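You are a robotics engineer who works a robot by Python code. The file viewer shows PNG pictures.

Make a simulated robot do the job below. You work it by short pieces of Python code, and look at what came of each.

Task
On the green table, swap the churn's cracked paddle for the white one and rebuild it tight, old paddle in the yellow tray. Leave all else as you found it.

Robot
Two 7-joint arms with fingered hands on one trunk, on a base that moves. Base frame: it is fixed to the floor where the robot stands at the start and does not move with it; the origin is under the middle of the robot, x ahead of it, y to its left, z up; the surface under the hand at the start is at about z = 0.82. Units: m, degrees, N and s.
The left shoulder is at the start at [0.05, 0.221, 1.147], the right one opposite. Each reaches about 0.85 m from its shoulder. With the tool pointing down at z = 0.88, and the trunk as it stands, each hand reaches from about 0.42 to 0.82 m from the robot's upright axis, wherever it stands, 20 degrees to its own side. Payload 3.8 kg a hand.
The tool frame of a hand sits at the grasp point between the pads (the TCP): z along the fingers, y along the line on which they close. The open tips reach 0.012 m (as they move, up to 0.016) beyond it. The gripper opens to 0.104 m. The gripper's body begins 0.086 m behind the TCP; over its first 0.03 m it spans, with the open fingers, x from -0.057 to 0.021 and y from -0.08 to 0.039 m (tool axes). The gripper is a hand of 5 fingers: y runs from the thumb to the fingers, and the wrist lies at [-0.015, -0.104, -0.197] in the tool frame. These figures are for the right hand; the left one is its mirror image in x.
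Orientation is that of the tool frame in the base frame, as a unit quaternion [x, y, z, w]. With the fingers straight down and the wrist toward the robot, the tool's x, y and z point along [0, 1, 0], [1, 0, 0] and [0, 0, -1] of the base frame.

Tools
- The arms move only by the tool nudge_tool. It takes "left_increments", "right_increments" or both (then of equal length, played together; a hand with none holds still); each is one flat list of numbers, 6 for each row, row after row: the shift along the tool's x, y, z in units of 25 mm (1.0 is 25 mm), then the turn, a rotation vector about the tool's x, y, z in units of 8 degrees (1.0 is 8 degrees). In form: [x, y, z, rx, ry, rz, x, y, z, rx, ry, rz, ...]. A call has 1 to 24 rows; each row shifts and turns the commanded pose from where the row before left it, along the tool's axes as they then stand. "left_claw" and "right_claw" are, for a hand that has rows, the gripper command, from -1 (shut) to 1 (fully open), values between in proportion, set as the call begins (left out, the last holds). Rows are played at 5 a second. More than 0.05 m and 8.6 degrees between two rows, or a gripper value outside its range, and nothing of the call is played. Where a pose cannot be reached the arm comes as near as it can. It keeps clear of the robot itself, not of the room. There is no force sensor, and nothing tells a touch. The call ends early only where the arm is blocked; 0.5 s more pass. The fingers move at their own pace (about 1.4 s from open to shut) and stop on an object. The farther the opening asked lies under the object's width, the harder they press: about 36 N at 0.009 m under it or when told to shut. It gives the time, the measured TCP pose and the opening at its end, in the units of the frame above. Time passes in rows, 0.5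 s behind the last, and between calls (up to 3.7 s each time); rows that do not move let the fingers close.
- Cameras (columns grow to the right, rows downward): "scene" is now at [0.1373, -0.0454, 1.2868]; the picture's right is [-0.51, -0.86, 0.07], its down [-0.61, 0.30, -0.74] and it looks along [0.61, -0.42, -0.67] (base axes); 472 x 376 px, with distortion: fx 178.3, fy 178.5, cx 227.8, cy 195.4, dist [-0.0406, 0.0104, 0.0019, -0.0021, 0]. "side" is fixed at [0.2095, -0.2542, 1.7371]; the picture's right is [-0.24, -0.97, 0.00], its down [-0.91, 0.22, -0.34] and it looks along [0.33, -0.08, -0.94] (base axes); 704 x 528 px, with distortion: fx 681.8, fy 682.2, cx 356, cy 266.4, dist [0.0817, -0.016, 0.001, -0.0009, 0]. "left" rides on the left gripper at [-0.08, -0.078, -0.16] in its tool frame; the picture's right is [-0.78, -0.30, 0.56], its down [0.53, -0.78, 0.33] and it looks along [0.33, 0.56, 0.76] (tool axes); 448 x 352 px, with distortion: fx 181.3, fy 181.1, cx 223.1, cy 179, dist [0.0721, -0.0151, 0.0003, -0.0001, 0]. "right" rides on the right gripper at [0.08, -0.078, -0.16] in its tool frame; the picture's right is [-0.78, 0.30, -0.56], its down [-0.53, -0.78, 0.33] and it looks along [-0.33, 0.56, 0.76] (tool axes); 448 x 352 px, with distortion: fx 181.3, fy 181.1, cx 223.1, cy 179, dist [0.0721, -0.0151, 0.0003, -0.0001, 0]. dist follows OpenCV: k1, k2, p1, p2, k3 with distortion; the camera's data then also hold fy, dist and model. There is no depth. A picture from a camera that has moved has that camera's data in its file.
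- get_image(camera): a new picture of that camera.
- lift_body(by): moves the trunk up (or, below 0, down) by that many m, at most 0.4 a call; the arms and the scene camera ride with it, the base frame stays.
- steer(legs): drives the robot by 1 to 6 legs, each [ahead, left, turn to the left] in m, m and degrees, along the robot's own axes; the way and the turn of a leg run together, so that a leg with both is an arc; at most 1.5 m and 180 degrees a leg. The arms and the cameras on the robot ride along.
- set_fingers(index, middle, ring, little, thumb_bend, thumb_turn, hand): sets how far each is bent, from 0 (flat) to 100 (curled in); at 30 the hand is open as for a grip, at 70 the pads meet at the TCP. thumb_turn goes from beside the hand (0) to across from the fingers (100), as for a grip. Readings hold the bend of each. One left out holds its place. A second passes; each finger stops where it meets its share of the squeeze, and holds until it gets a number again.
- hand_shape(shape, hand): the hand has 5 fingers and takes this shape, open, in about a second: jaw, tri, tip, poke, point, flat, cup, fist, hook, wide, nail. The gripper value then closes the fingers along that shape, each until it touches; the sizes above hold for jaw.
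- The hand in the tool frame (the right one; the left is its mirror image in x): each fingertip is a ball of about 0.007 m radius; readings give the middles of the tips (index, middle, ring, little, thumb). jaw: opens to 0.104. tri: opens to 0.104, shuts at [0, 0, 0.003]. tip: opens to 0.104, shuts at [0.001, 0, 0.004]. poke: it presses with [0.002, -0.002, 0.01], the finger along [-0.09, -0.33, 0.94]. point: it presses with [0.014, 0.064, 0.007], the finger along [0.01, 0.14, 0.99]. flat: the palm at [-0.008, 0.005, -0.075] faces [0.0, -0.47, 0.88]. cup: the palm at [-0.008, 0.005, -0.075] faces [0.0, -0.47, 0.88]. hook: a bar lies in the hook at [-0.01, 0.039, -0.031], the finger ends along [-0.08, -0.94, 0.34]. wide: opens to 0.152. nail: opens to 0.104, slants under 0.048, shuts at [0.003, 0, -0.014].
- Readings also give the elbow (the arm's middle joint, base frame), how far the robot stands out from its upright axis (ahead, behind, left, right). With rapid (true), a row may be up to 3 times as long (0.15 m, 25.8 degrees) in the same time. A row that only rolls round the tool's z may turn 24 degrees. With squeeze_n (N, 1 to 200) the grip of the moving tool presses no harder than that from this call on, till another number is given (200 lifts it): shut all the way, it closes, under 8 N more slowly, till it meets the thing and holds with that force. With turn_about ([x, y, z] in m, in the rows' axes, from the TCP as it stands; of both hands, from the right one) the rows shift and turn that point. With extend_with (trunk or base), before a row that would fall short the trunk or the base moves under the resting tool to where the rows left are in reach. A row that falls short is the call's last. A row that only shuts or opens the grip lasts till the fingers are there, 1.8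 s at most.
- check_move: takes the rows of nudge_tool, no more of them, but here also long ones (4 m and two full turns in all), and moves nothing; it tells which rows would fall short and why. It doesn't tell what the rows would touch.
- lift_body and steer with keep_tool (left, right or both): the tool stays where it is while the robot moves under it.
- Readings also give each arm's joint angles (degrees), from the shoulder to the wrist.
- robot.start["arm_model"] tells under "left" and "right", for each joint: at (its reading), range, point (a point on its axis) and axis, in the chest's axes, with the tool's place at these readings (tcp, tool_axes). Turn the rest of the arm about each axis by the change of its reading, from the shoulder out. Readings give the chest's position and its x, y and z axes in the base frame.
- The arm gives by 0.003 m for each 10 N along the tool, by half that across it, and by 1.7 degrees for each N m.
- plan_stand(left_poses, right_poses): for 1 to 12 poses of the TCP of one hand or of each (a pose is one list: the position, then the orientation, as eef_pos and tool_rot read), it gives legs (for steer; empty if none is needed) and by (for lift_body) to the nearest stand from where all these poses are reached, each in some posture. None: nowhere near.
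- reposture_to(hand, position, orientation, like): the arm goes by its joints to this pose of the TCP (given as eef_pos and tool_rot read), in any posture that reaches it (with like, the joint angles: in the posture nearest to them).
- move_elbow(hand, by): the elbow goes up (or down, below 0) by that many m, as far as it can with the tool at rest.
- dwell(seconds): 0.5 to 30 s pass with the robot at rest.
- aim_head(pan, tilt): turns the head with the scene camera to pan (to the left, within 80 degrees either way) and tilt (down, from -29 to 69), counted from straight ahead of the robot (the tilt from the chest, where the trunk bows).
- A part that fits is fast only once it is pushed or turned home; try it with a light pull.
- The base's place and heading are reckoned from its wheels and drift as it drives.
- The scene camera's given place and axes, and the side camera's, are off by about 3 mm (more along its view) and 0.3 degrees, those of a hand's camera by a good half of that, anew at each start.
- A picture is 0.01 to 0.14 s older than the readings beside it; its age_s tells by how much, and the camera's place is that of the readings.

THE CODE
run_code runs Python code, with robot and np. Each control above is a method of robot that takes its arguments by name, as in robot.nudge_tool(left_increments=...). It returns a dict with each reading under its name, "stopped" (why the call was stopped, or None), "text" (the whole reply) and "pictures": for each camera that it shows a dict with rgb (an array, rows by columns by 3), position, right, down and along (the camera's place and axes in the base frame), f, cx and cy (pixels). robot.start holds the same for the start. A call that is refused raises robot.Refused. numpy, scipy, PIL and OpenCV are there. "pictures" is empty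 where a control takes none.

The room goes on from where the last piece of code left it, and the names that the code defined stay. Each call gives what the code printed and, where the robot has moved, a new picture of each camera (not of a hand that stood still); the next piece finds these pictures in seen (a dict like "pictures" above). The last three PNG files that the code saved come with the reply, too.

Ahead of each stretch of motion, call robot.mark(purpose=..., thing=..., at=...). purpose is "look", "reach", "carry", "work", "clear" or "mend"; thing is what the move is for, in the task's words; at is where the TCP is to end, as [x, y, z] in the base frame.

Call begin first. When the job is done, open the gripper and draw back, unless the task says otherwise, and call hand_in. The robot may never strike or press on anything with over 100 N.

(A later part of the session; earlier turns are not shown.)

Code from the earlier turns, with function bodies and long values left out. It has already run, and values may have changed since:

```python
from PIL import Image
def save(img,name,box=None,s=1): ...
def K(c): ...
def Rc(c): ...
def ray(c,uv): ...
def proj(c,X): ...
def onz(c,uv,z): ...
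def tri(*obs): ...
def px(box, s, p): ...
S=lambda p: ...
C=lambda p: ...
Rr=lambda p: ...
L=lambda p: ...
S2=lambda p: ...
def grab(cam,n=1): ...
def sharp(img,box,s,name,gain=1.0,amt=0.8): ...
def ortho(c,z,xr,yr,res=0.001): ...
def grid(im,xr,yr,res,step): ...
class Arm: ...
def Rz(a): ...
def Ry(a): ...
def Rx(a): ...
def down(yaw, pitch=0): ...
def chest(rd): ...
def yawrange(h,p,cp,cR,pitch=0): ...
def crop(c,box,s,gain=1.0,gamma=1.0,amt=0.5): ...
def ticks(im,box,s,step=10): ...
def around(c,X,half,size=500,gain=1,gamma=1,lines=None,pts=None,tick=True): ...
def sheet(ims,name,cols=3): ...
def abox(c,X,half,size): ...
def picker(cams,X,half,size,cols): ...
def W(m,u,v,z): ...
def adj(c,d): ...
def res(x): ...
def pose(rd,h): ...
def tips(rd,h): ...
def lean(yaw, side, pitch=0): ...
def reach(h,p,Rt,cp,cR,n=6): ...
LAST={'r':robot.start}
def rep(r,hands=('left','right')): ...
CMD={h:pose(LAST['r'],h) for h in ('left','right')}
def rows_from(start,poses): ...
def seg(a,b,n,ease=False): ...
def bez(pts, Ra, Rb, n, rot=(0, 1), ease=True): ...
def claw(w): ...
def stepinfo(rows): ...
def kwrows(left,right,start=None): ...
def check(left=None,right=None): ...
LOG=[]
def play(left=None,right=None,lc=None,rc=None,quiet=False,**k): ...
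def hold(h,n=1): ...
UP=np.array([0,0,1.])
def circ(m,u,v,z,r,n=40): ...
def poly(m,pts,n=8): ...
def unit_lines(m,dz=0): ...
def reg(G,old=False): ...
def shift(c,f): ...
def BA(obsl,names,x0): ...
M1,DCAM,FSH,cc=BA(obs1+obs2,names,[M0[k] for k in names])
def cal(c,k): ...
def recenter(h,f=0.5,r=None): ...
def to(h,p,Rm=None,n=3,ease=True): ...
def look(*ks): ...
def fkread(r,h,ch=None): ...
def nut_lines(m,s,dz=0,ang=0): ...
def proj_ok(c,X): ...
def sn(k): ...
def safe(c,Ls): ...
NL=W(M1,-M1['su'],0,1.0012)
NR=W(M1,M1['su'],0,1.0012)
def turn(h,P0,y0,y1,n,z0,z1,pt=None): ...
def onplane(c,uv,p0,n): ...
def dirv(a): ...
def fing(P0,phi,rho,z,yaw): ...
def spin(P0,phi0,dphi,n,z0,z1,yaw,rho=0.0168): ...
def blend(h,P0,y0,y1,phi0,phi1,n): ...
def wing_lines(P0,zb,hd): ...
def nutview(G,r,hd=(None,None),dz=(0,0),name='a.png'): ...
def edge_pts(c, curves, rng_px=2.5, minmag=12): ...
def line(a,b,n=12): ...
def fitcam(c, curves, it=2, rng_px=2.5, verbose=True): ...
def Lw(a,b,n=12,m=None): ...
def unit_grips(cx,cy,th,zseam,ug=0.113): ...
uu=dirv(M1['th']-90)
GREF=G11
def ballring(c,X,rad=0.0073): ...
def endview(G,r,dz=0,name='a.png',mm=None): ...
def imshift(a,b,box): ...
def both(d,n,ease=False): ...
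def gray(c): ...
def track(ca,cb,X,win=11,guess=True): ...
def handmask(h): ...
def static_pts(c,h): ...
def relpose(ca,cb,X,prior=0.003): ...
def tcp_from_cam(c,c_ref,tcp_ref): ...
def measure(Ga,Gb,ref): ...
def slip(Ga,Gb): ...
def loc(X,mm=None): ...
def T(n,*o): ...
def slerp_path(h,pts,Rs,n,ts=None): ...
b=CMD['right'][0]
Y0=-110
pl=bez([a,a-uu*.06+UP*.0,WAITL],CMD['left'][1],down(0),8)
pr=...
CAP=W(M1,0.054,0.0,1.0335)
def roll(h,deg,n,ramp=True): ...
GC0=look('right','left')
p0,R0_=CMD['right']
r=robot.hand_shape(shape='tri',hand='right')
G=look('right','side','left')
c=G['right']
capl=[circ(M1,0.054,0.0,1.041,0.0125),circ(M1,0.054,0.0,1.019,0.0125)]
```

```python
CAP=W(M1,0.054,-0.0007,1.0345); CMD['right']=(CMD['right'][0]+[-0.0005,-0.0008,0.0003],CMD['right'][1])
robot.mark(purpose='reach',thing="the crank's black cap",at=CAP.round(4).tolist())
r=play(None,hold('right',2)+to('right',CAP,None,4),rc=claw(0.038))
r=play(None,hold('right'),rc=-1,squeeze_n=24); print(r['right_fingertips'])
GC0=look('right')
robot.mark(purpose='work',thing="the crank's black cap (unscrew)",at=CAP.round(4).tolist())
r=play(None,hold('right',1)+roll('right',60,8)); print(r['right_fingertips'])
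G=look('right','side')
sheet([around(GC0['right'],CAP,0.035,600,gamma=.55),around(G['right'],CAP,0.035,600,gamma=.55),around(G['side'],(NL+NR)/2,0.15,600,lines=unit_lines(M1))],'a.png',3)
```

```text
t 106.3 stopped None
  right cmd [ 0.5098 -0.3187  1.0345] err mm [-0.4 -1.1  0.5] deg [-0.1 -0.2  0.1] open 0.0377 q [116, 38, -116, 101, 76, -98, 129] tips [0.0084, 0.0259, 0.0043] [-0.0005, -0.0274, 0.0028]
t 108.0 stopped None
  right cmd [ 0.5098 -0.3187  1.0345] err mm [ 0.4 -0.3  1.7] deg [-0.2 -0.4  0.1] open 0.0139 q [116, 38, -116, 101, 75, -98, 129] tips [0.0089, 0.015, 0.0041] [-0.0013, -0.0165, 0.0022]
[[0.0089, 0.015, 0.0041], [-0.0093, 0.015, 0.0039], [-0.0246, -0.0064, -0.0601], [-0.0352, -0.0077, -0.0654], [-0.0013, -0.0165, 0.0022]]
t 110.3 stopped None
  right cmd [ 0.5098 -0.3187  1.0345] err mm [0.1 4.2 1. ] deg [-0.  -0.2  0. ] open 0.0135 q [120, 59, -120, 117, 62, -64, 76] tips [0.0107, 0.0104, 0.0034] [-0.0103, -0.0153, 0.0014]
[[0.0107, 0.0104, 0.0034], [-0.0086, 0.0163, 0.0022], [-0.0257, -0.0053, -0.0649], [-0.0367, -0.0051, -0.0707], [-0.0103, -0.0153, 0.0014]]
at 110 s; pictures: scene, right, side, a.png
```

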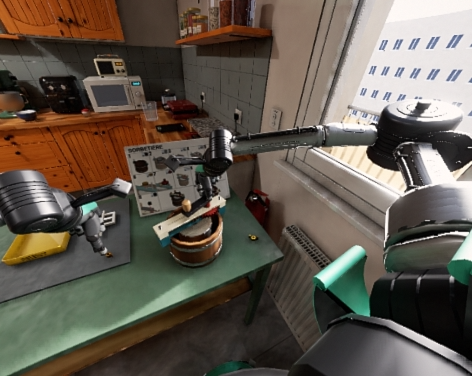

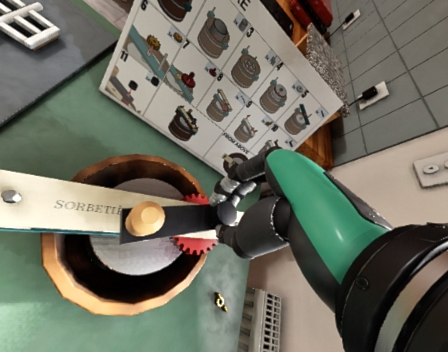

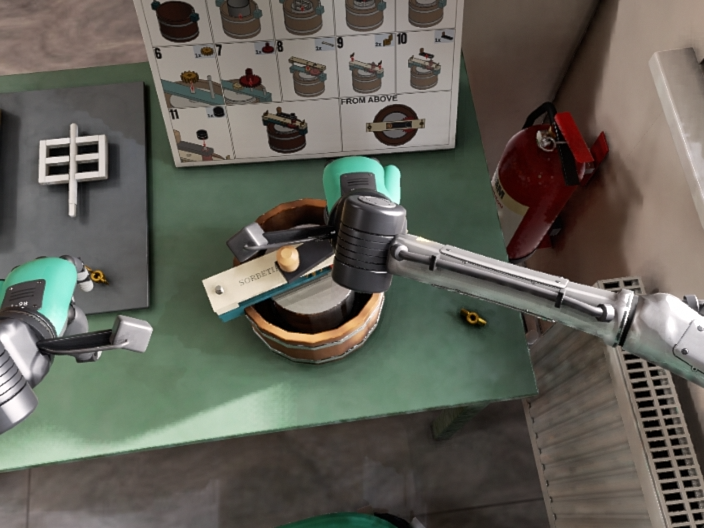

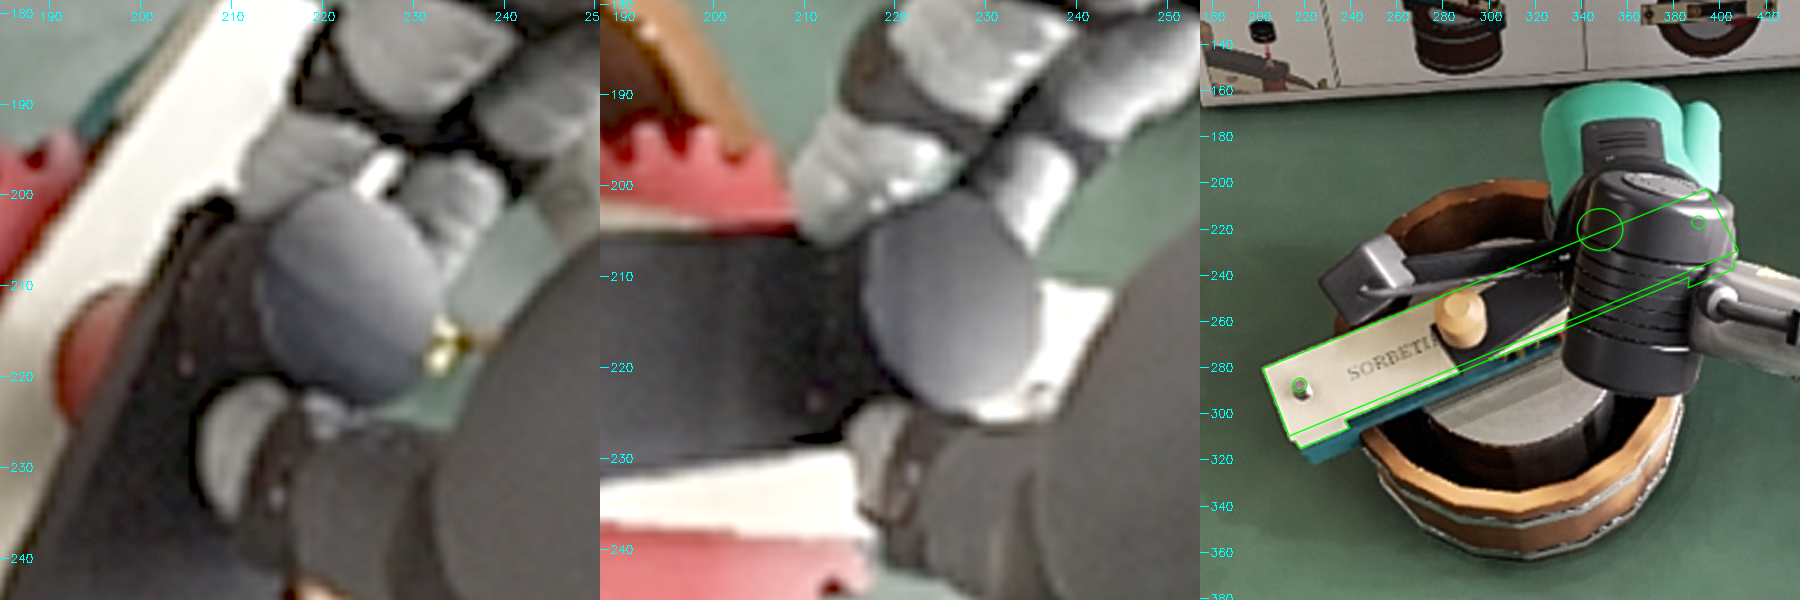

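```python
CMD['right']=(CMD['right'][0]+[0,0.002,0],CMD['right'][1])
r=play(None,to('right',CAP,None,2),squeeze_n=6); print(r['right_fingertips'])
r=play(None,roll('right',90,9)); print(r['right_fingertips'],r['right_elbow'])
G=look('right','side','left')
sheet([around(G['right'],CAP,0.035,600,gamma=.55),around(G['left'],CAP,0.05,600,gamma=.55),around(G['side'],(NL+NR)/2,0.15,600,lines=unit_lines(M1))],'a.png',3)
```

```text
t 111.2 stopped None
  right cmd [ 0.5098 -0.3187  1.0345] err mm [ 0.4 -0.5  0.9] deg [ 0.2 -0.   0.2] open 0.0156 q [120, 60, -120, 117, 62, -64, 75] tips [0.0098, 0.014, 0.0047] [-0.0028, -0.0167, 0.0022]
[[0.0098, 0.014, 0.0047], [-0.0085, 0.0146, 0.0032], [-0.0257, -0.0053, -0.0649], [-0.0367, -0.0051, -0.0707], [-0.0028, -0.0167, 0.0022]]
t 113.4 stopped None
  right cmd [ 0.5098 -0.3187  1.0345] err mm [-0.1 -1.1  1.3] deg [-0.  -0.2  0.1] open 0.0144 q [105, 59, -106, 88, 129, -63, -62] tips [0.0088, 0.0152, 0.0057] [0.0002, -0.0179, 0.0026]
[[0.0088, 0.0152, 0.0057], [-0.0089, 0.0136, 0.0042], [-0.0257, -0.0053, -0.0649], [-0.0367, -0.0051, -0.0707], [0.0002, -0.0179, 0.0026]] [0.2012, -0.553, 1.2646]
at 113 s; pictures: scene, right, side, a.png
```

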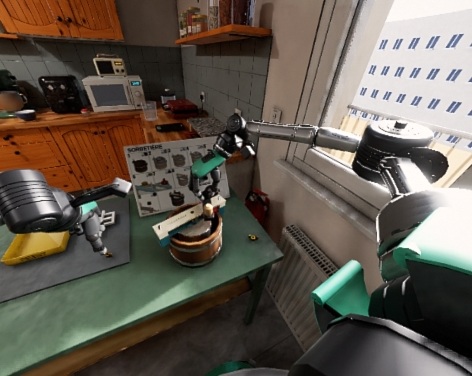

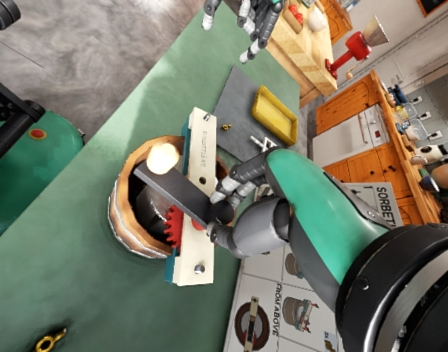

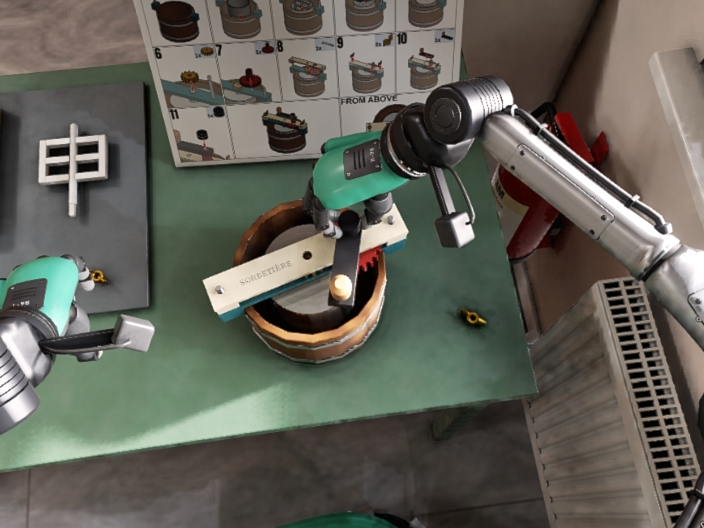

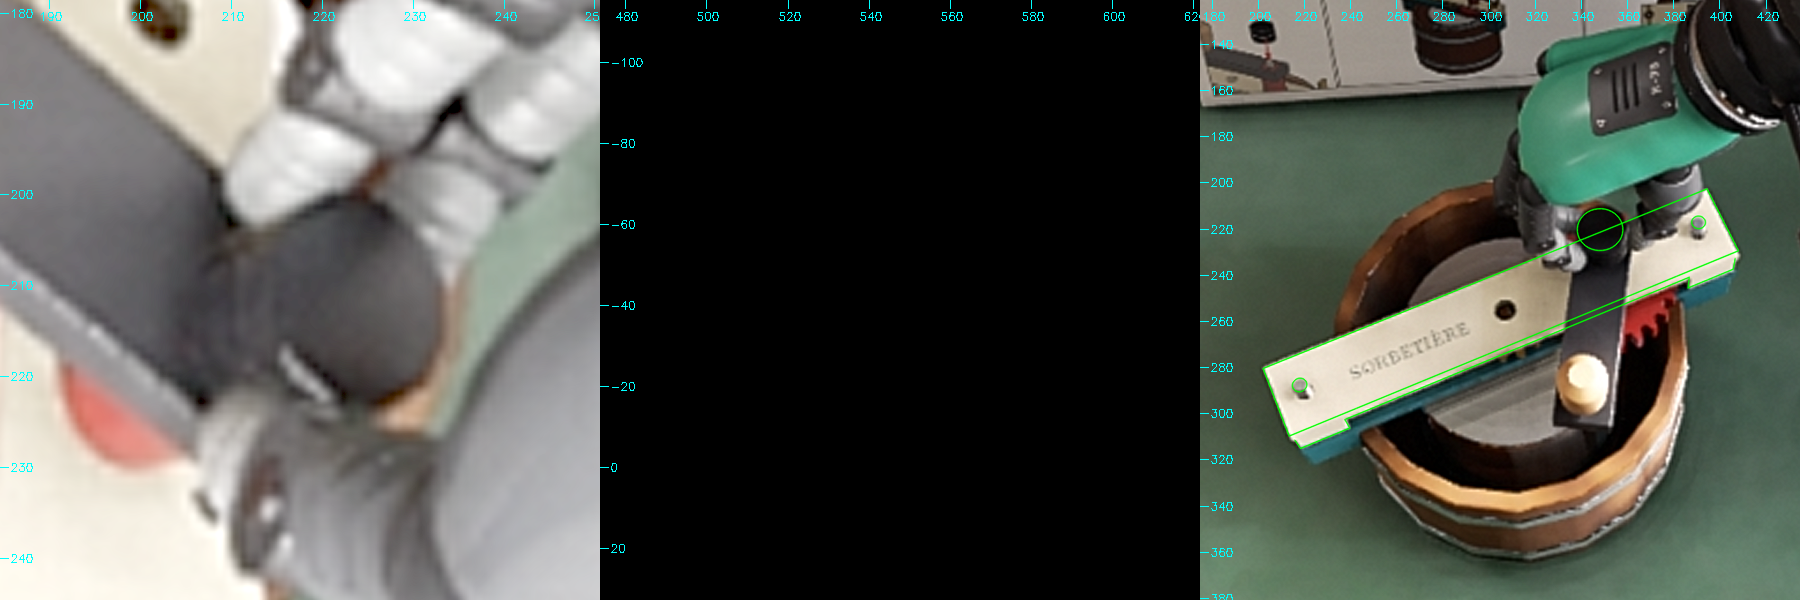

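```python
G=look('right','side','scene'); GC1=G
c=G['right']; capl=[circ(M1,0.054,-0.0005,1.041,0.0125),circ(M1,0.054,-0.0005,1.019,0.0125)]
sheet([around(c,CAP,0.04,800,gamma=.45),around(c,CAP,0.04,800,gamma=.45,lines=capl+[ballring(c,X) for X in tips(r,'right')[[0,1,4]]]),around(G['side'],CAP,0.04,800,gamma=.45),around(G['scene'],CAP,0.06,800,gamma=.5)],'a.png',2)
print(tips(r,'right').round(4))
print(tri((G['side'],np.array([342.5,285.])),(G['right'],np.array([161.,155.]))))
```

```text
[[ 0.5037 -0.3033  1.0301]
 [ 0.5208 -0.3079  1.0316]
 [ 0.5339 -0.3294  1.1008]
 [ 0.5447 -0.3311  1.1066]
 [ 0.5064 -0.3374  1.0332]]
(array([ 0.4332, -0.2944,  1.0516]), array([0.5, 0.9, 0.8, 0. ]))
at 113 s; pictures: a.png
```

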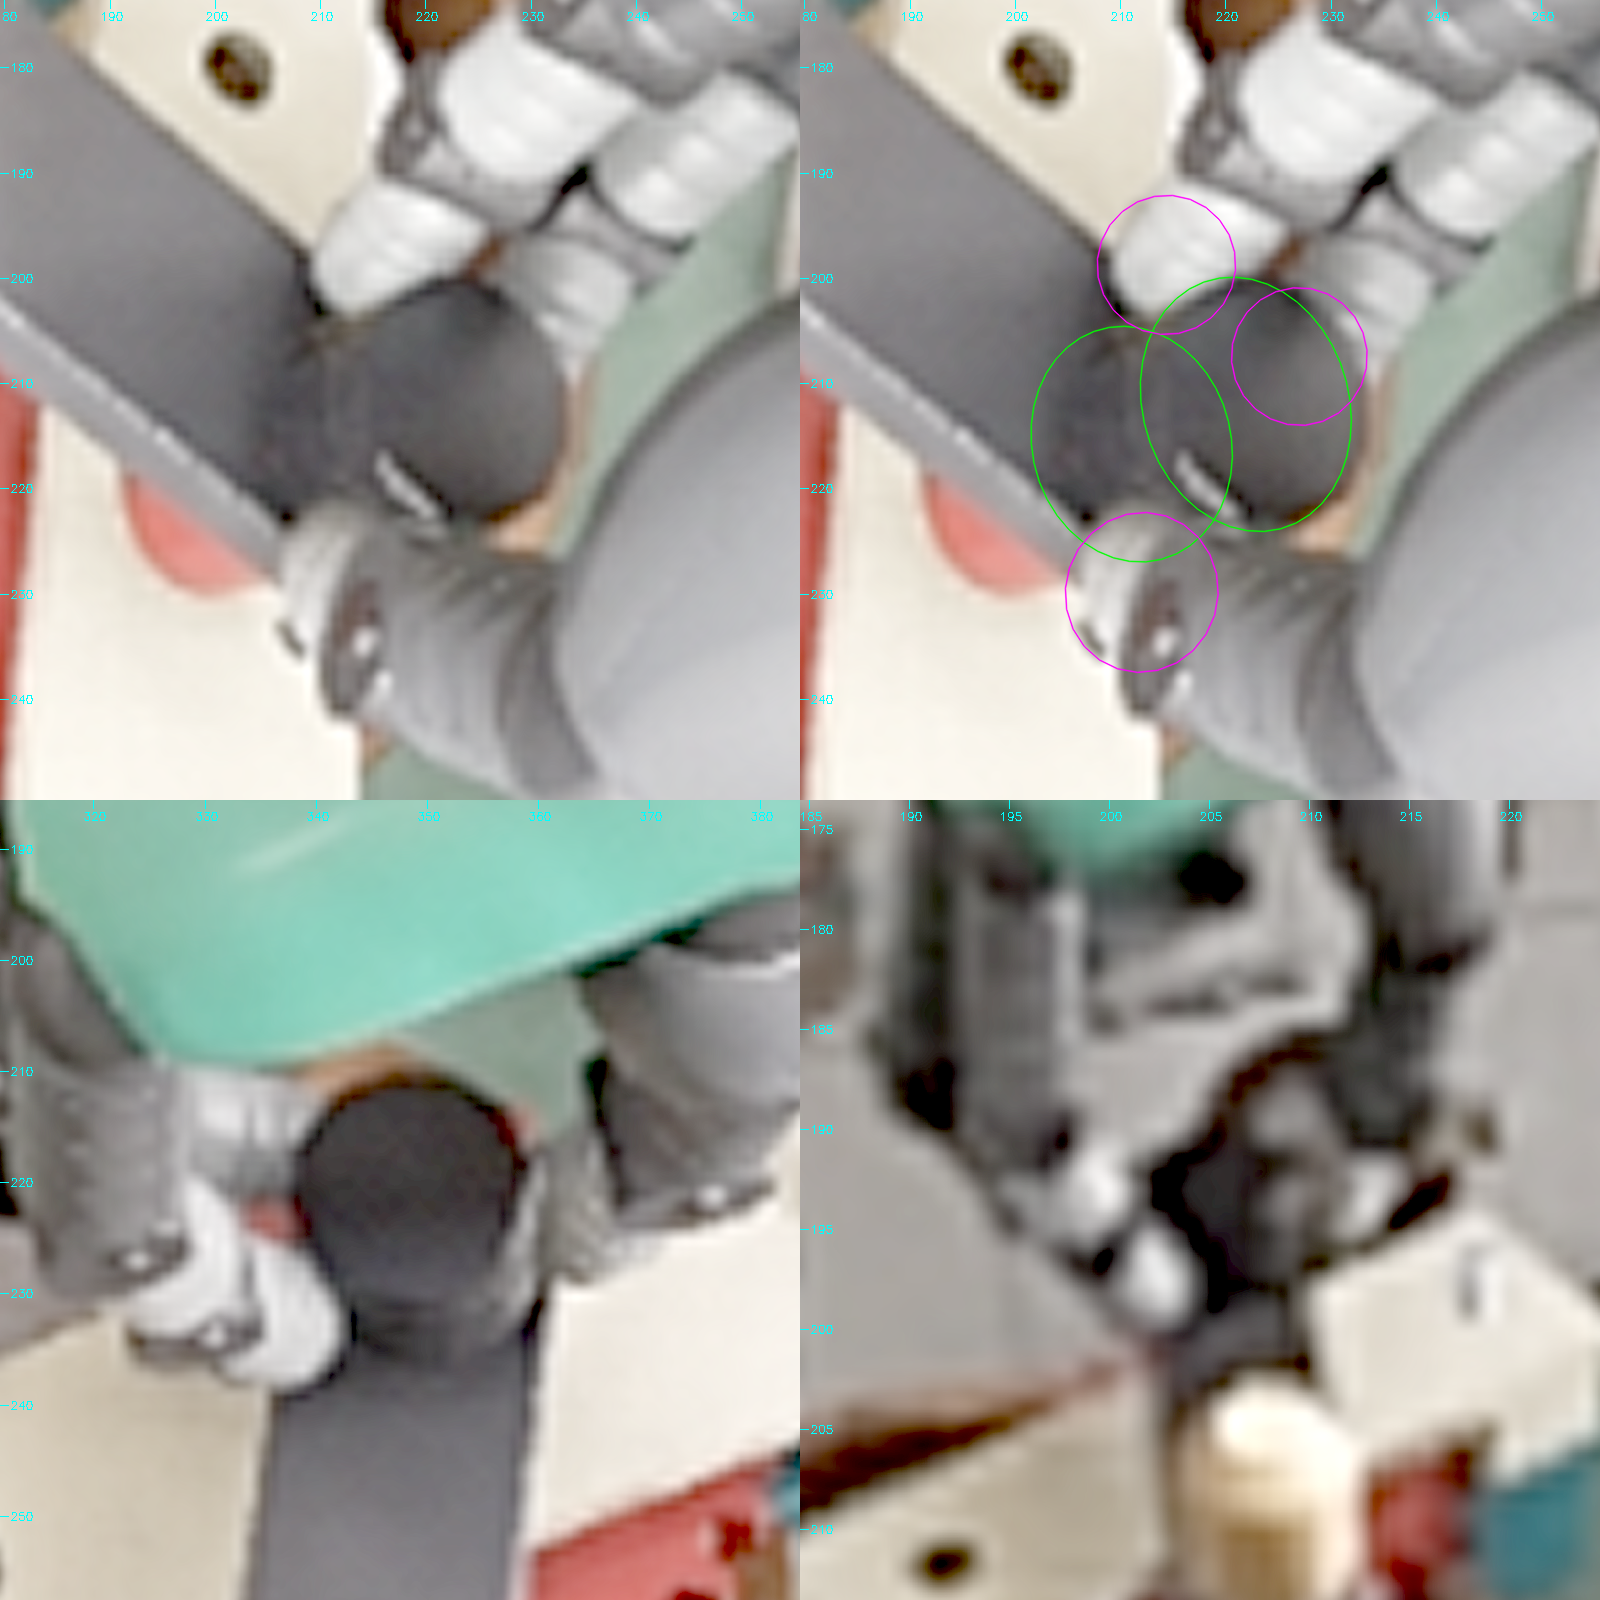

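```python
r=play(None,to('right',CAP+UP*0.002,None,1)+[(CAP+UP*.002,Rm) for _,Rm in roll('right',85,8)]); print(r['right_fingertips'],r['right_elbow'])
G=look('right','side','scene'); GC2=G
c=G['right']
sheet([around(c,CAP,0.04,700,gamma=.45),around(c,CAP,0.04,700,gamma=.45,lines=capl+safe(c,unit_lines(M1)[:1])),around(G['side'],CAP,0.04,700,gamma=.45),around(G['scene'],CAP,0.06,700,gamma=.5)],'a.png',2)
```

```text
t 115.6 stopped None
  right cmd [ 0.5098 -0.3187  1.0365] err mm [-1.7 -1.8  0.3] deg [ 0.2 -0.   0.2] open 0.0145 q [101, 28, -106, 51, 126, -114, -139] tips [0.0087, 0.0134, 0.0049] [-0.001, -0.0179, 0.0026]
[[0.0087, 0.0134, 0.0049], [-0.0089, 0.0136, 0.0042], [-0.0257, -0.0053, -0.0649], [-0.0367, -0.0051, -0.0707], [-0.001, -0.0179, 0.0026]] [0.3001, -0.4305, 1.2578]
at 116 s; pictures: scene, right, side, a.png
```

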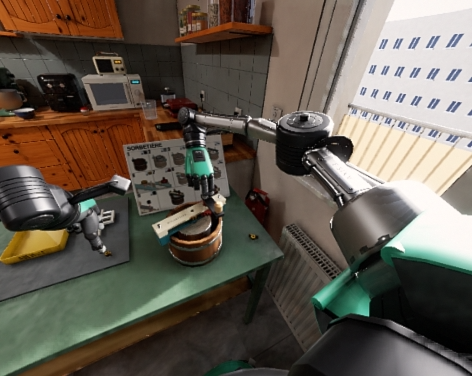

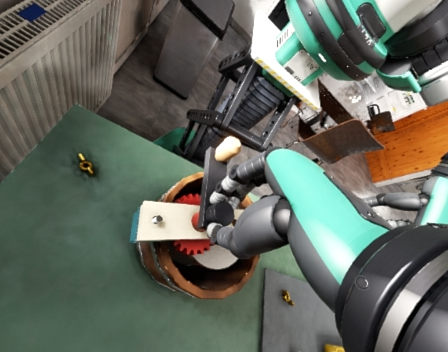

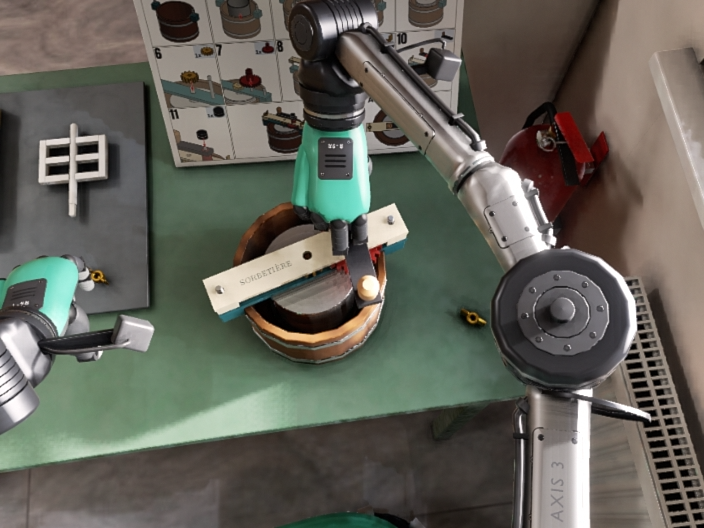

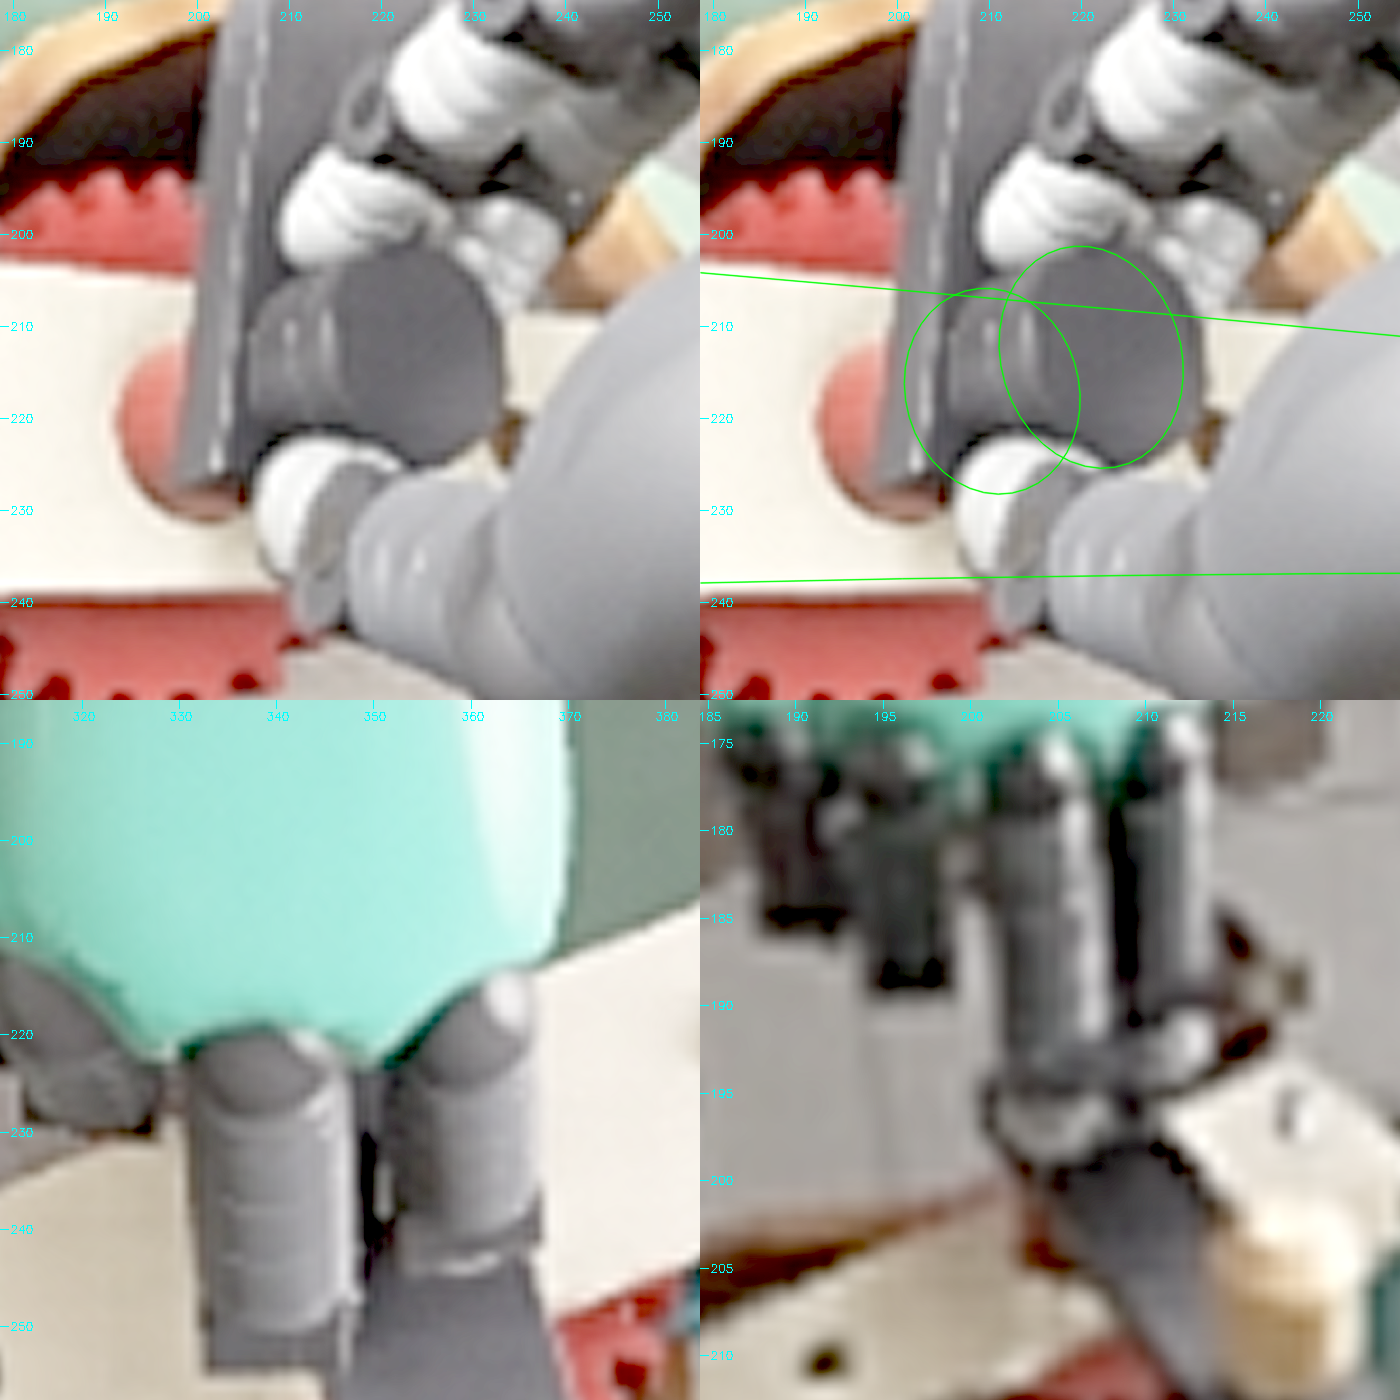

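```python
r=play(None,to('right',CAP+UP*0.006,None,3,False)+[(CAP+UP*0.006,CMD['right'][1])]); print(r['right_fingertips'])
G=look('right','side','scene'); GC3=G
c=G['right']
for n,b in dict(cap=(206,200,234,226),stud=(148,210,168,230),gear=(175,238,212,256),nut=(76,152,98,180),crank=(203,150,225,195)).items(): print(n,imshift(GC2['right']['rgb'],c['rgb'],b))
for X in (CAP+UP*.005,W(M1,.108,0,1.0),W(M1,.06,.035,.98),np.array([0.419,-0.469,0.83])): print(proj(c,X).round(1),(proj(c,X-UP*.004)-proj(c,X)).round(2))
sheet([around(GC2['right'],CAP,0.04,700,gamma=.45),around(c,CAP,0.04,700,gamma=.45)],'a.png',2)
```

```text
t 116.4 stopped None
  right cmd [ 0.5098 -0.3187  1.0405] err mm [-0.6 -1.5 -3. ] deg [0.1 0.1 0. ] open 0.0137 q [101, 28, -106, 51, 126, -114, -139] tips [0.008, 0.014, 0.0043] [-0.0007, -0.0181, 0.0037]
[[0.008, 0.014, 0.0043], [-0.0089, 0.0152, 0.0046], [-0.0257, -0.0053, -0.0649], [-0.0367, -0.0051, -0.0707], [-0.0007, -0.0181, 0.0037]]
cap (array([ 0.05, -0.09], dtype=float32), 0.977)
stud (array([0.2 , 0.18], dtype=float32), 0.926)
gear (array([ 0.06, -0.02], dtype=float32), 0.999)
nut (array([0.39, 0.49], dtype=float32), 0.877)
crank (array([ 0.25, -0.17], dtype=float32), 0.972)
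[[222.5 213.7]] [[-2.1   0.71]]
[[158.4 219. ]] [[-1.13  0.65]]
[[192.3 253.1]] [[-1.44  0.1 ]]
[[ 86. 166.]] [[-0.01  0.9 ]]
at 116 s; pictures: scene, side, a.png
```

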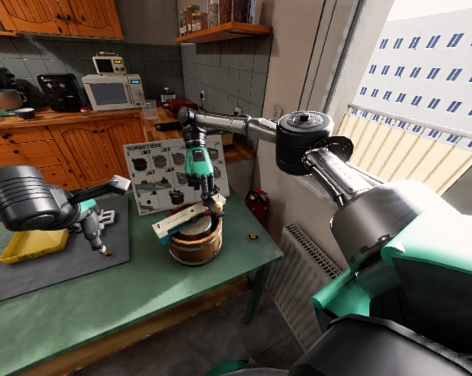

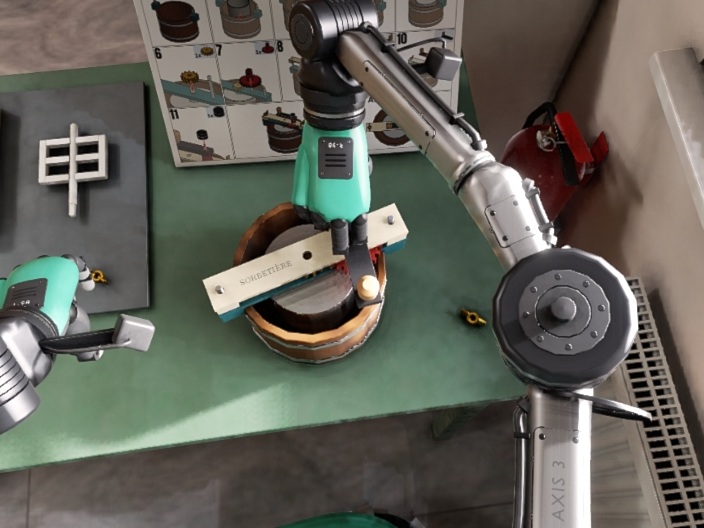

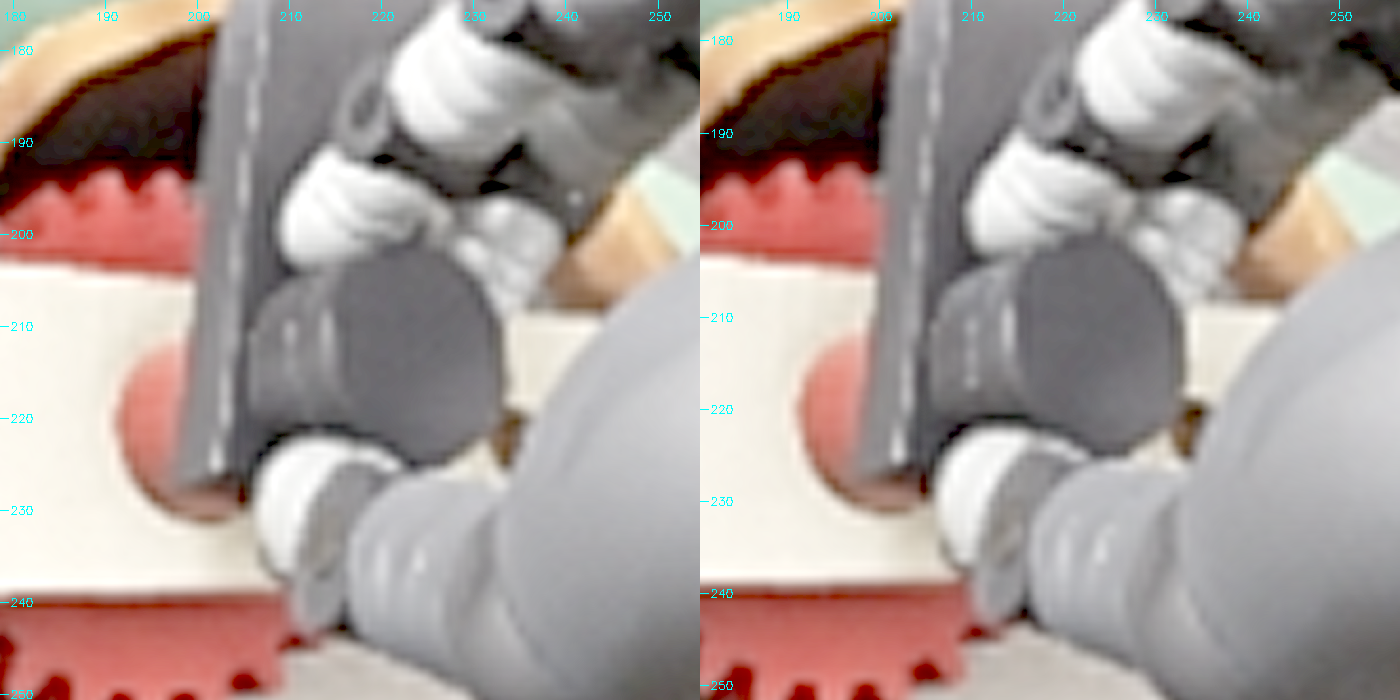

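```python
def setz(path,z0,z1):
    n=len(path); return [(np.r_[p[:2],z0+(z1-z0)*(i+1)/n],Rm) for i,(p,Rm) in enumerate(path)]
def capstroke(z,back,fwd,sq=6,op=0.042,nb=None,nf=None):
    r=play(None,to('right',np.r_[CAP[:2],z],None,1)+[(np.r_[CAP[:2],z],Rm) for _,Rm in roll('right',back,nb or int(abs(back)/19)+2)],rc=claw(op),quiet=True)
    print('back err',(LOG[-1][3]).round(1),end=' ')
    r=play(None,hold('right'),rc=-1,squeeze_n=sq,quiet=True); print('grip',r['right_fingertips'][0],r['right_fingertips'][1],r['right_fingertips'][4],r['time_s'])
    r=play(None,roll('right',fwd,nf or int(abs(fwd)/14)+2)); return r
r=capstroke(1.037,-265,265,sq=8)
G=look('right','side'); GC4=G; c=G['right']
for n,b in dict(cap=(206,200,234,226),stud=(148,210,168,230),gear=(175,238,212,256),nut=(76,152,98,180)).items(): print(n,imshift(GC2['right']['rgb'],c['rgb'],b))
sheet([ticks(crop(g['right'],(175,180,245,250),10,gamma=.45),(175,180,245,250),10) for g in(GC2,GC4)],'a.png',2)
```

```text
back err [-1.3 -0.8  1.2] grip [0.0089, 0.0135, 0.0043] [-0.0088, 0.0141, 0.0045] [0.0008, -0.0194, 0.0027] 121.6
t 126.1 stopped None
  right cmd [ 0.5098 -0.3187  1.037 ] err mm [-0.8 -2.7 -0.4] deg [0.5 0.3 0.4] open 0.0162 q [100, 28, -105, 50, 126, -114, -140] tips [0.0096, 0.0132, 0.0039] [-0.0009, -0.0187, 0.0024]
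cap (array([-0.1 , -0.05], dtype=float32), 0.971)
stud (array([-0.53,  0.58], dtype=float32), 0.989)
gear (array([ 2.85, -0.  ], dtype=float32), 0.928)
nut (array([-0.71,  0.34], dtype=float32), 0.893)
at 126 s; pictures: scene, side, a.png
```

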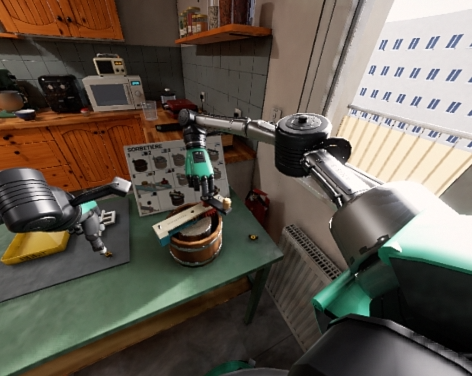

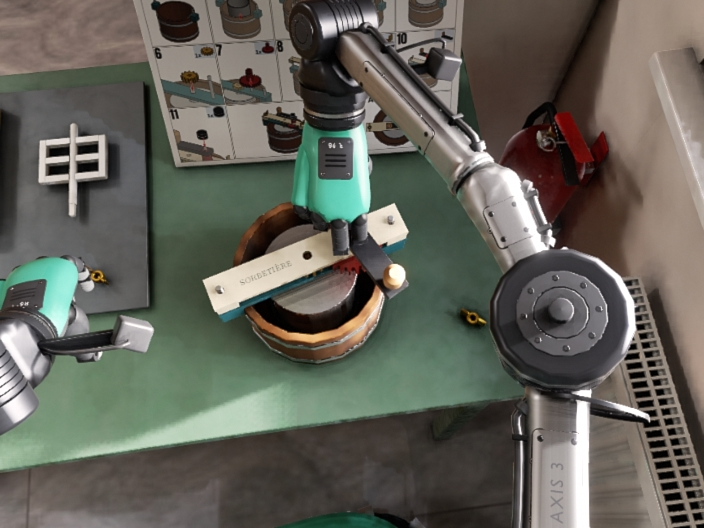

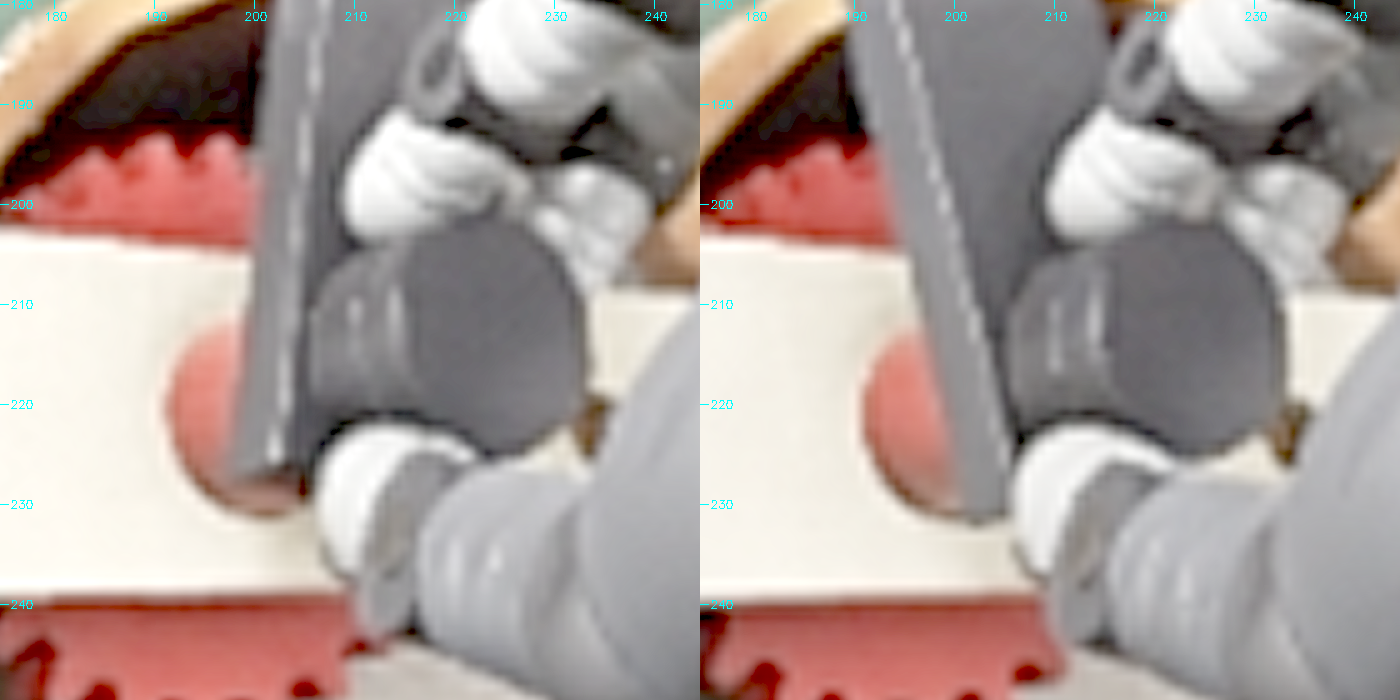

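```python
import inspect
G=look()
print(G.keys())
Xc=np.r_[CAP[:2],1.025]
sheet([around(G['scene'],Xc,0.09,600),around(G['side'],Xc,0.12,600),around(G['left'],Xc,0.09,600),around(G['right'],Xc,0.05,600)],'a.png',2)
Image.fromarray(G['side']['rgb']).resize((1408,1056),Image.LANCZOS).save('b.png')
Image.fromarray(G['scene']['rgb']).resize((1416,1128),Image.LANCZOS).save('c.png')
print(type(GC2), GC2.keys() if isinstance(GC2,dict) else None, GREF.keys())
```

```text
dict_keys(['side', 'scene', 'left', 'right'])
<class 'dict'> dict_keys(['right', 'side', 'scene']) dict_keys(['side', 'scene', 'left', 'right'])
at 126 s; pictures: a.png, b.png, c.png
```

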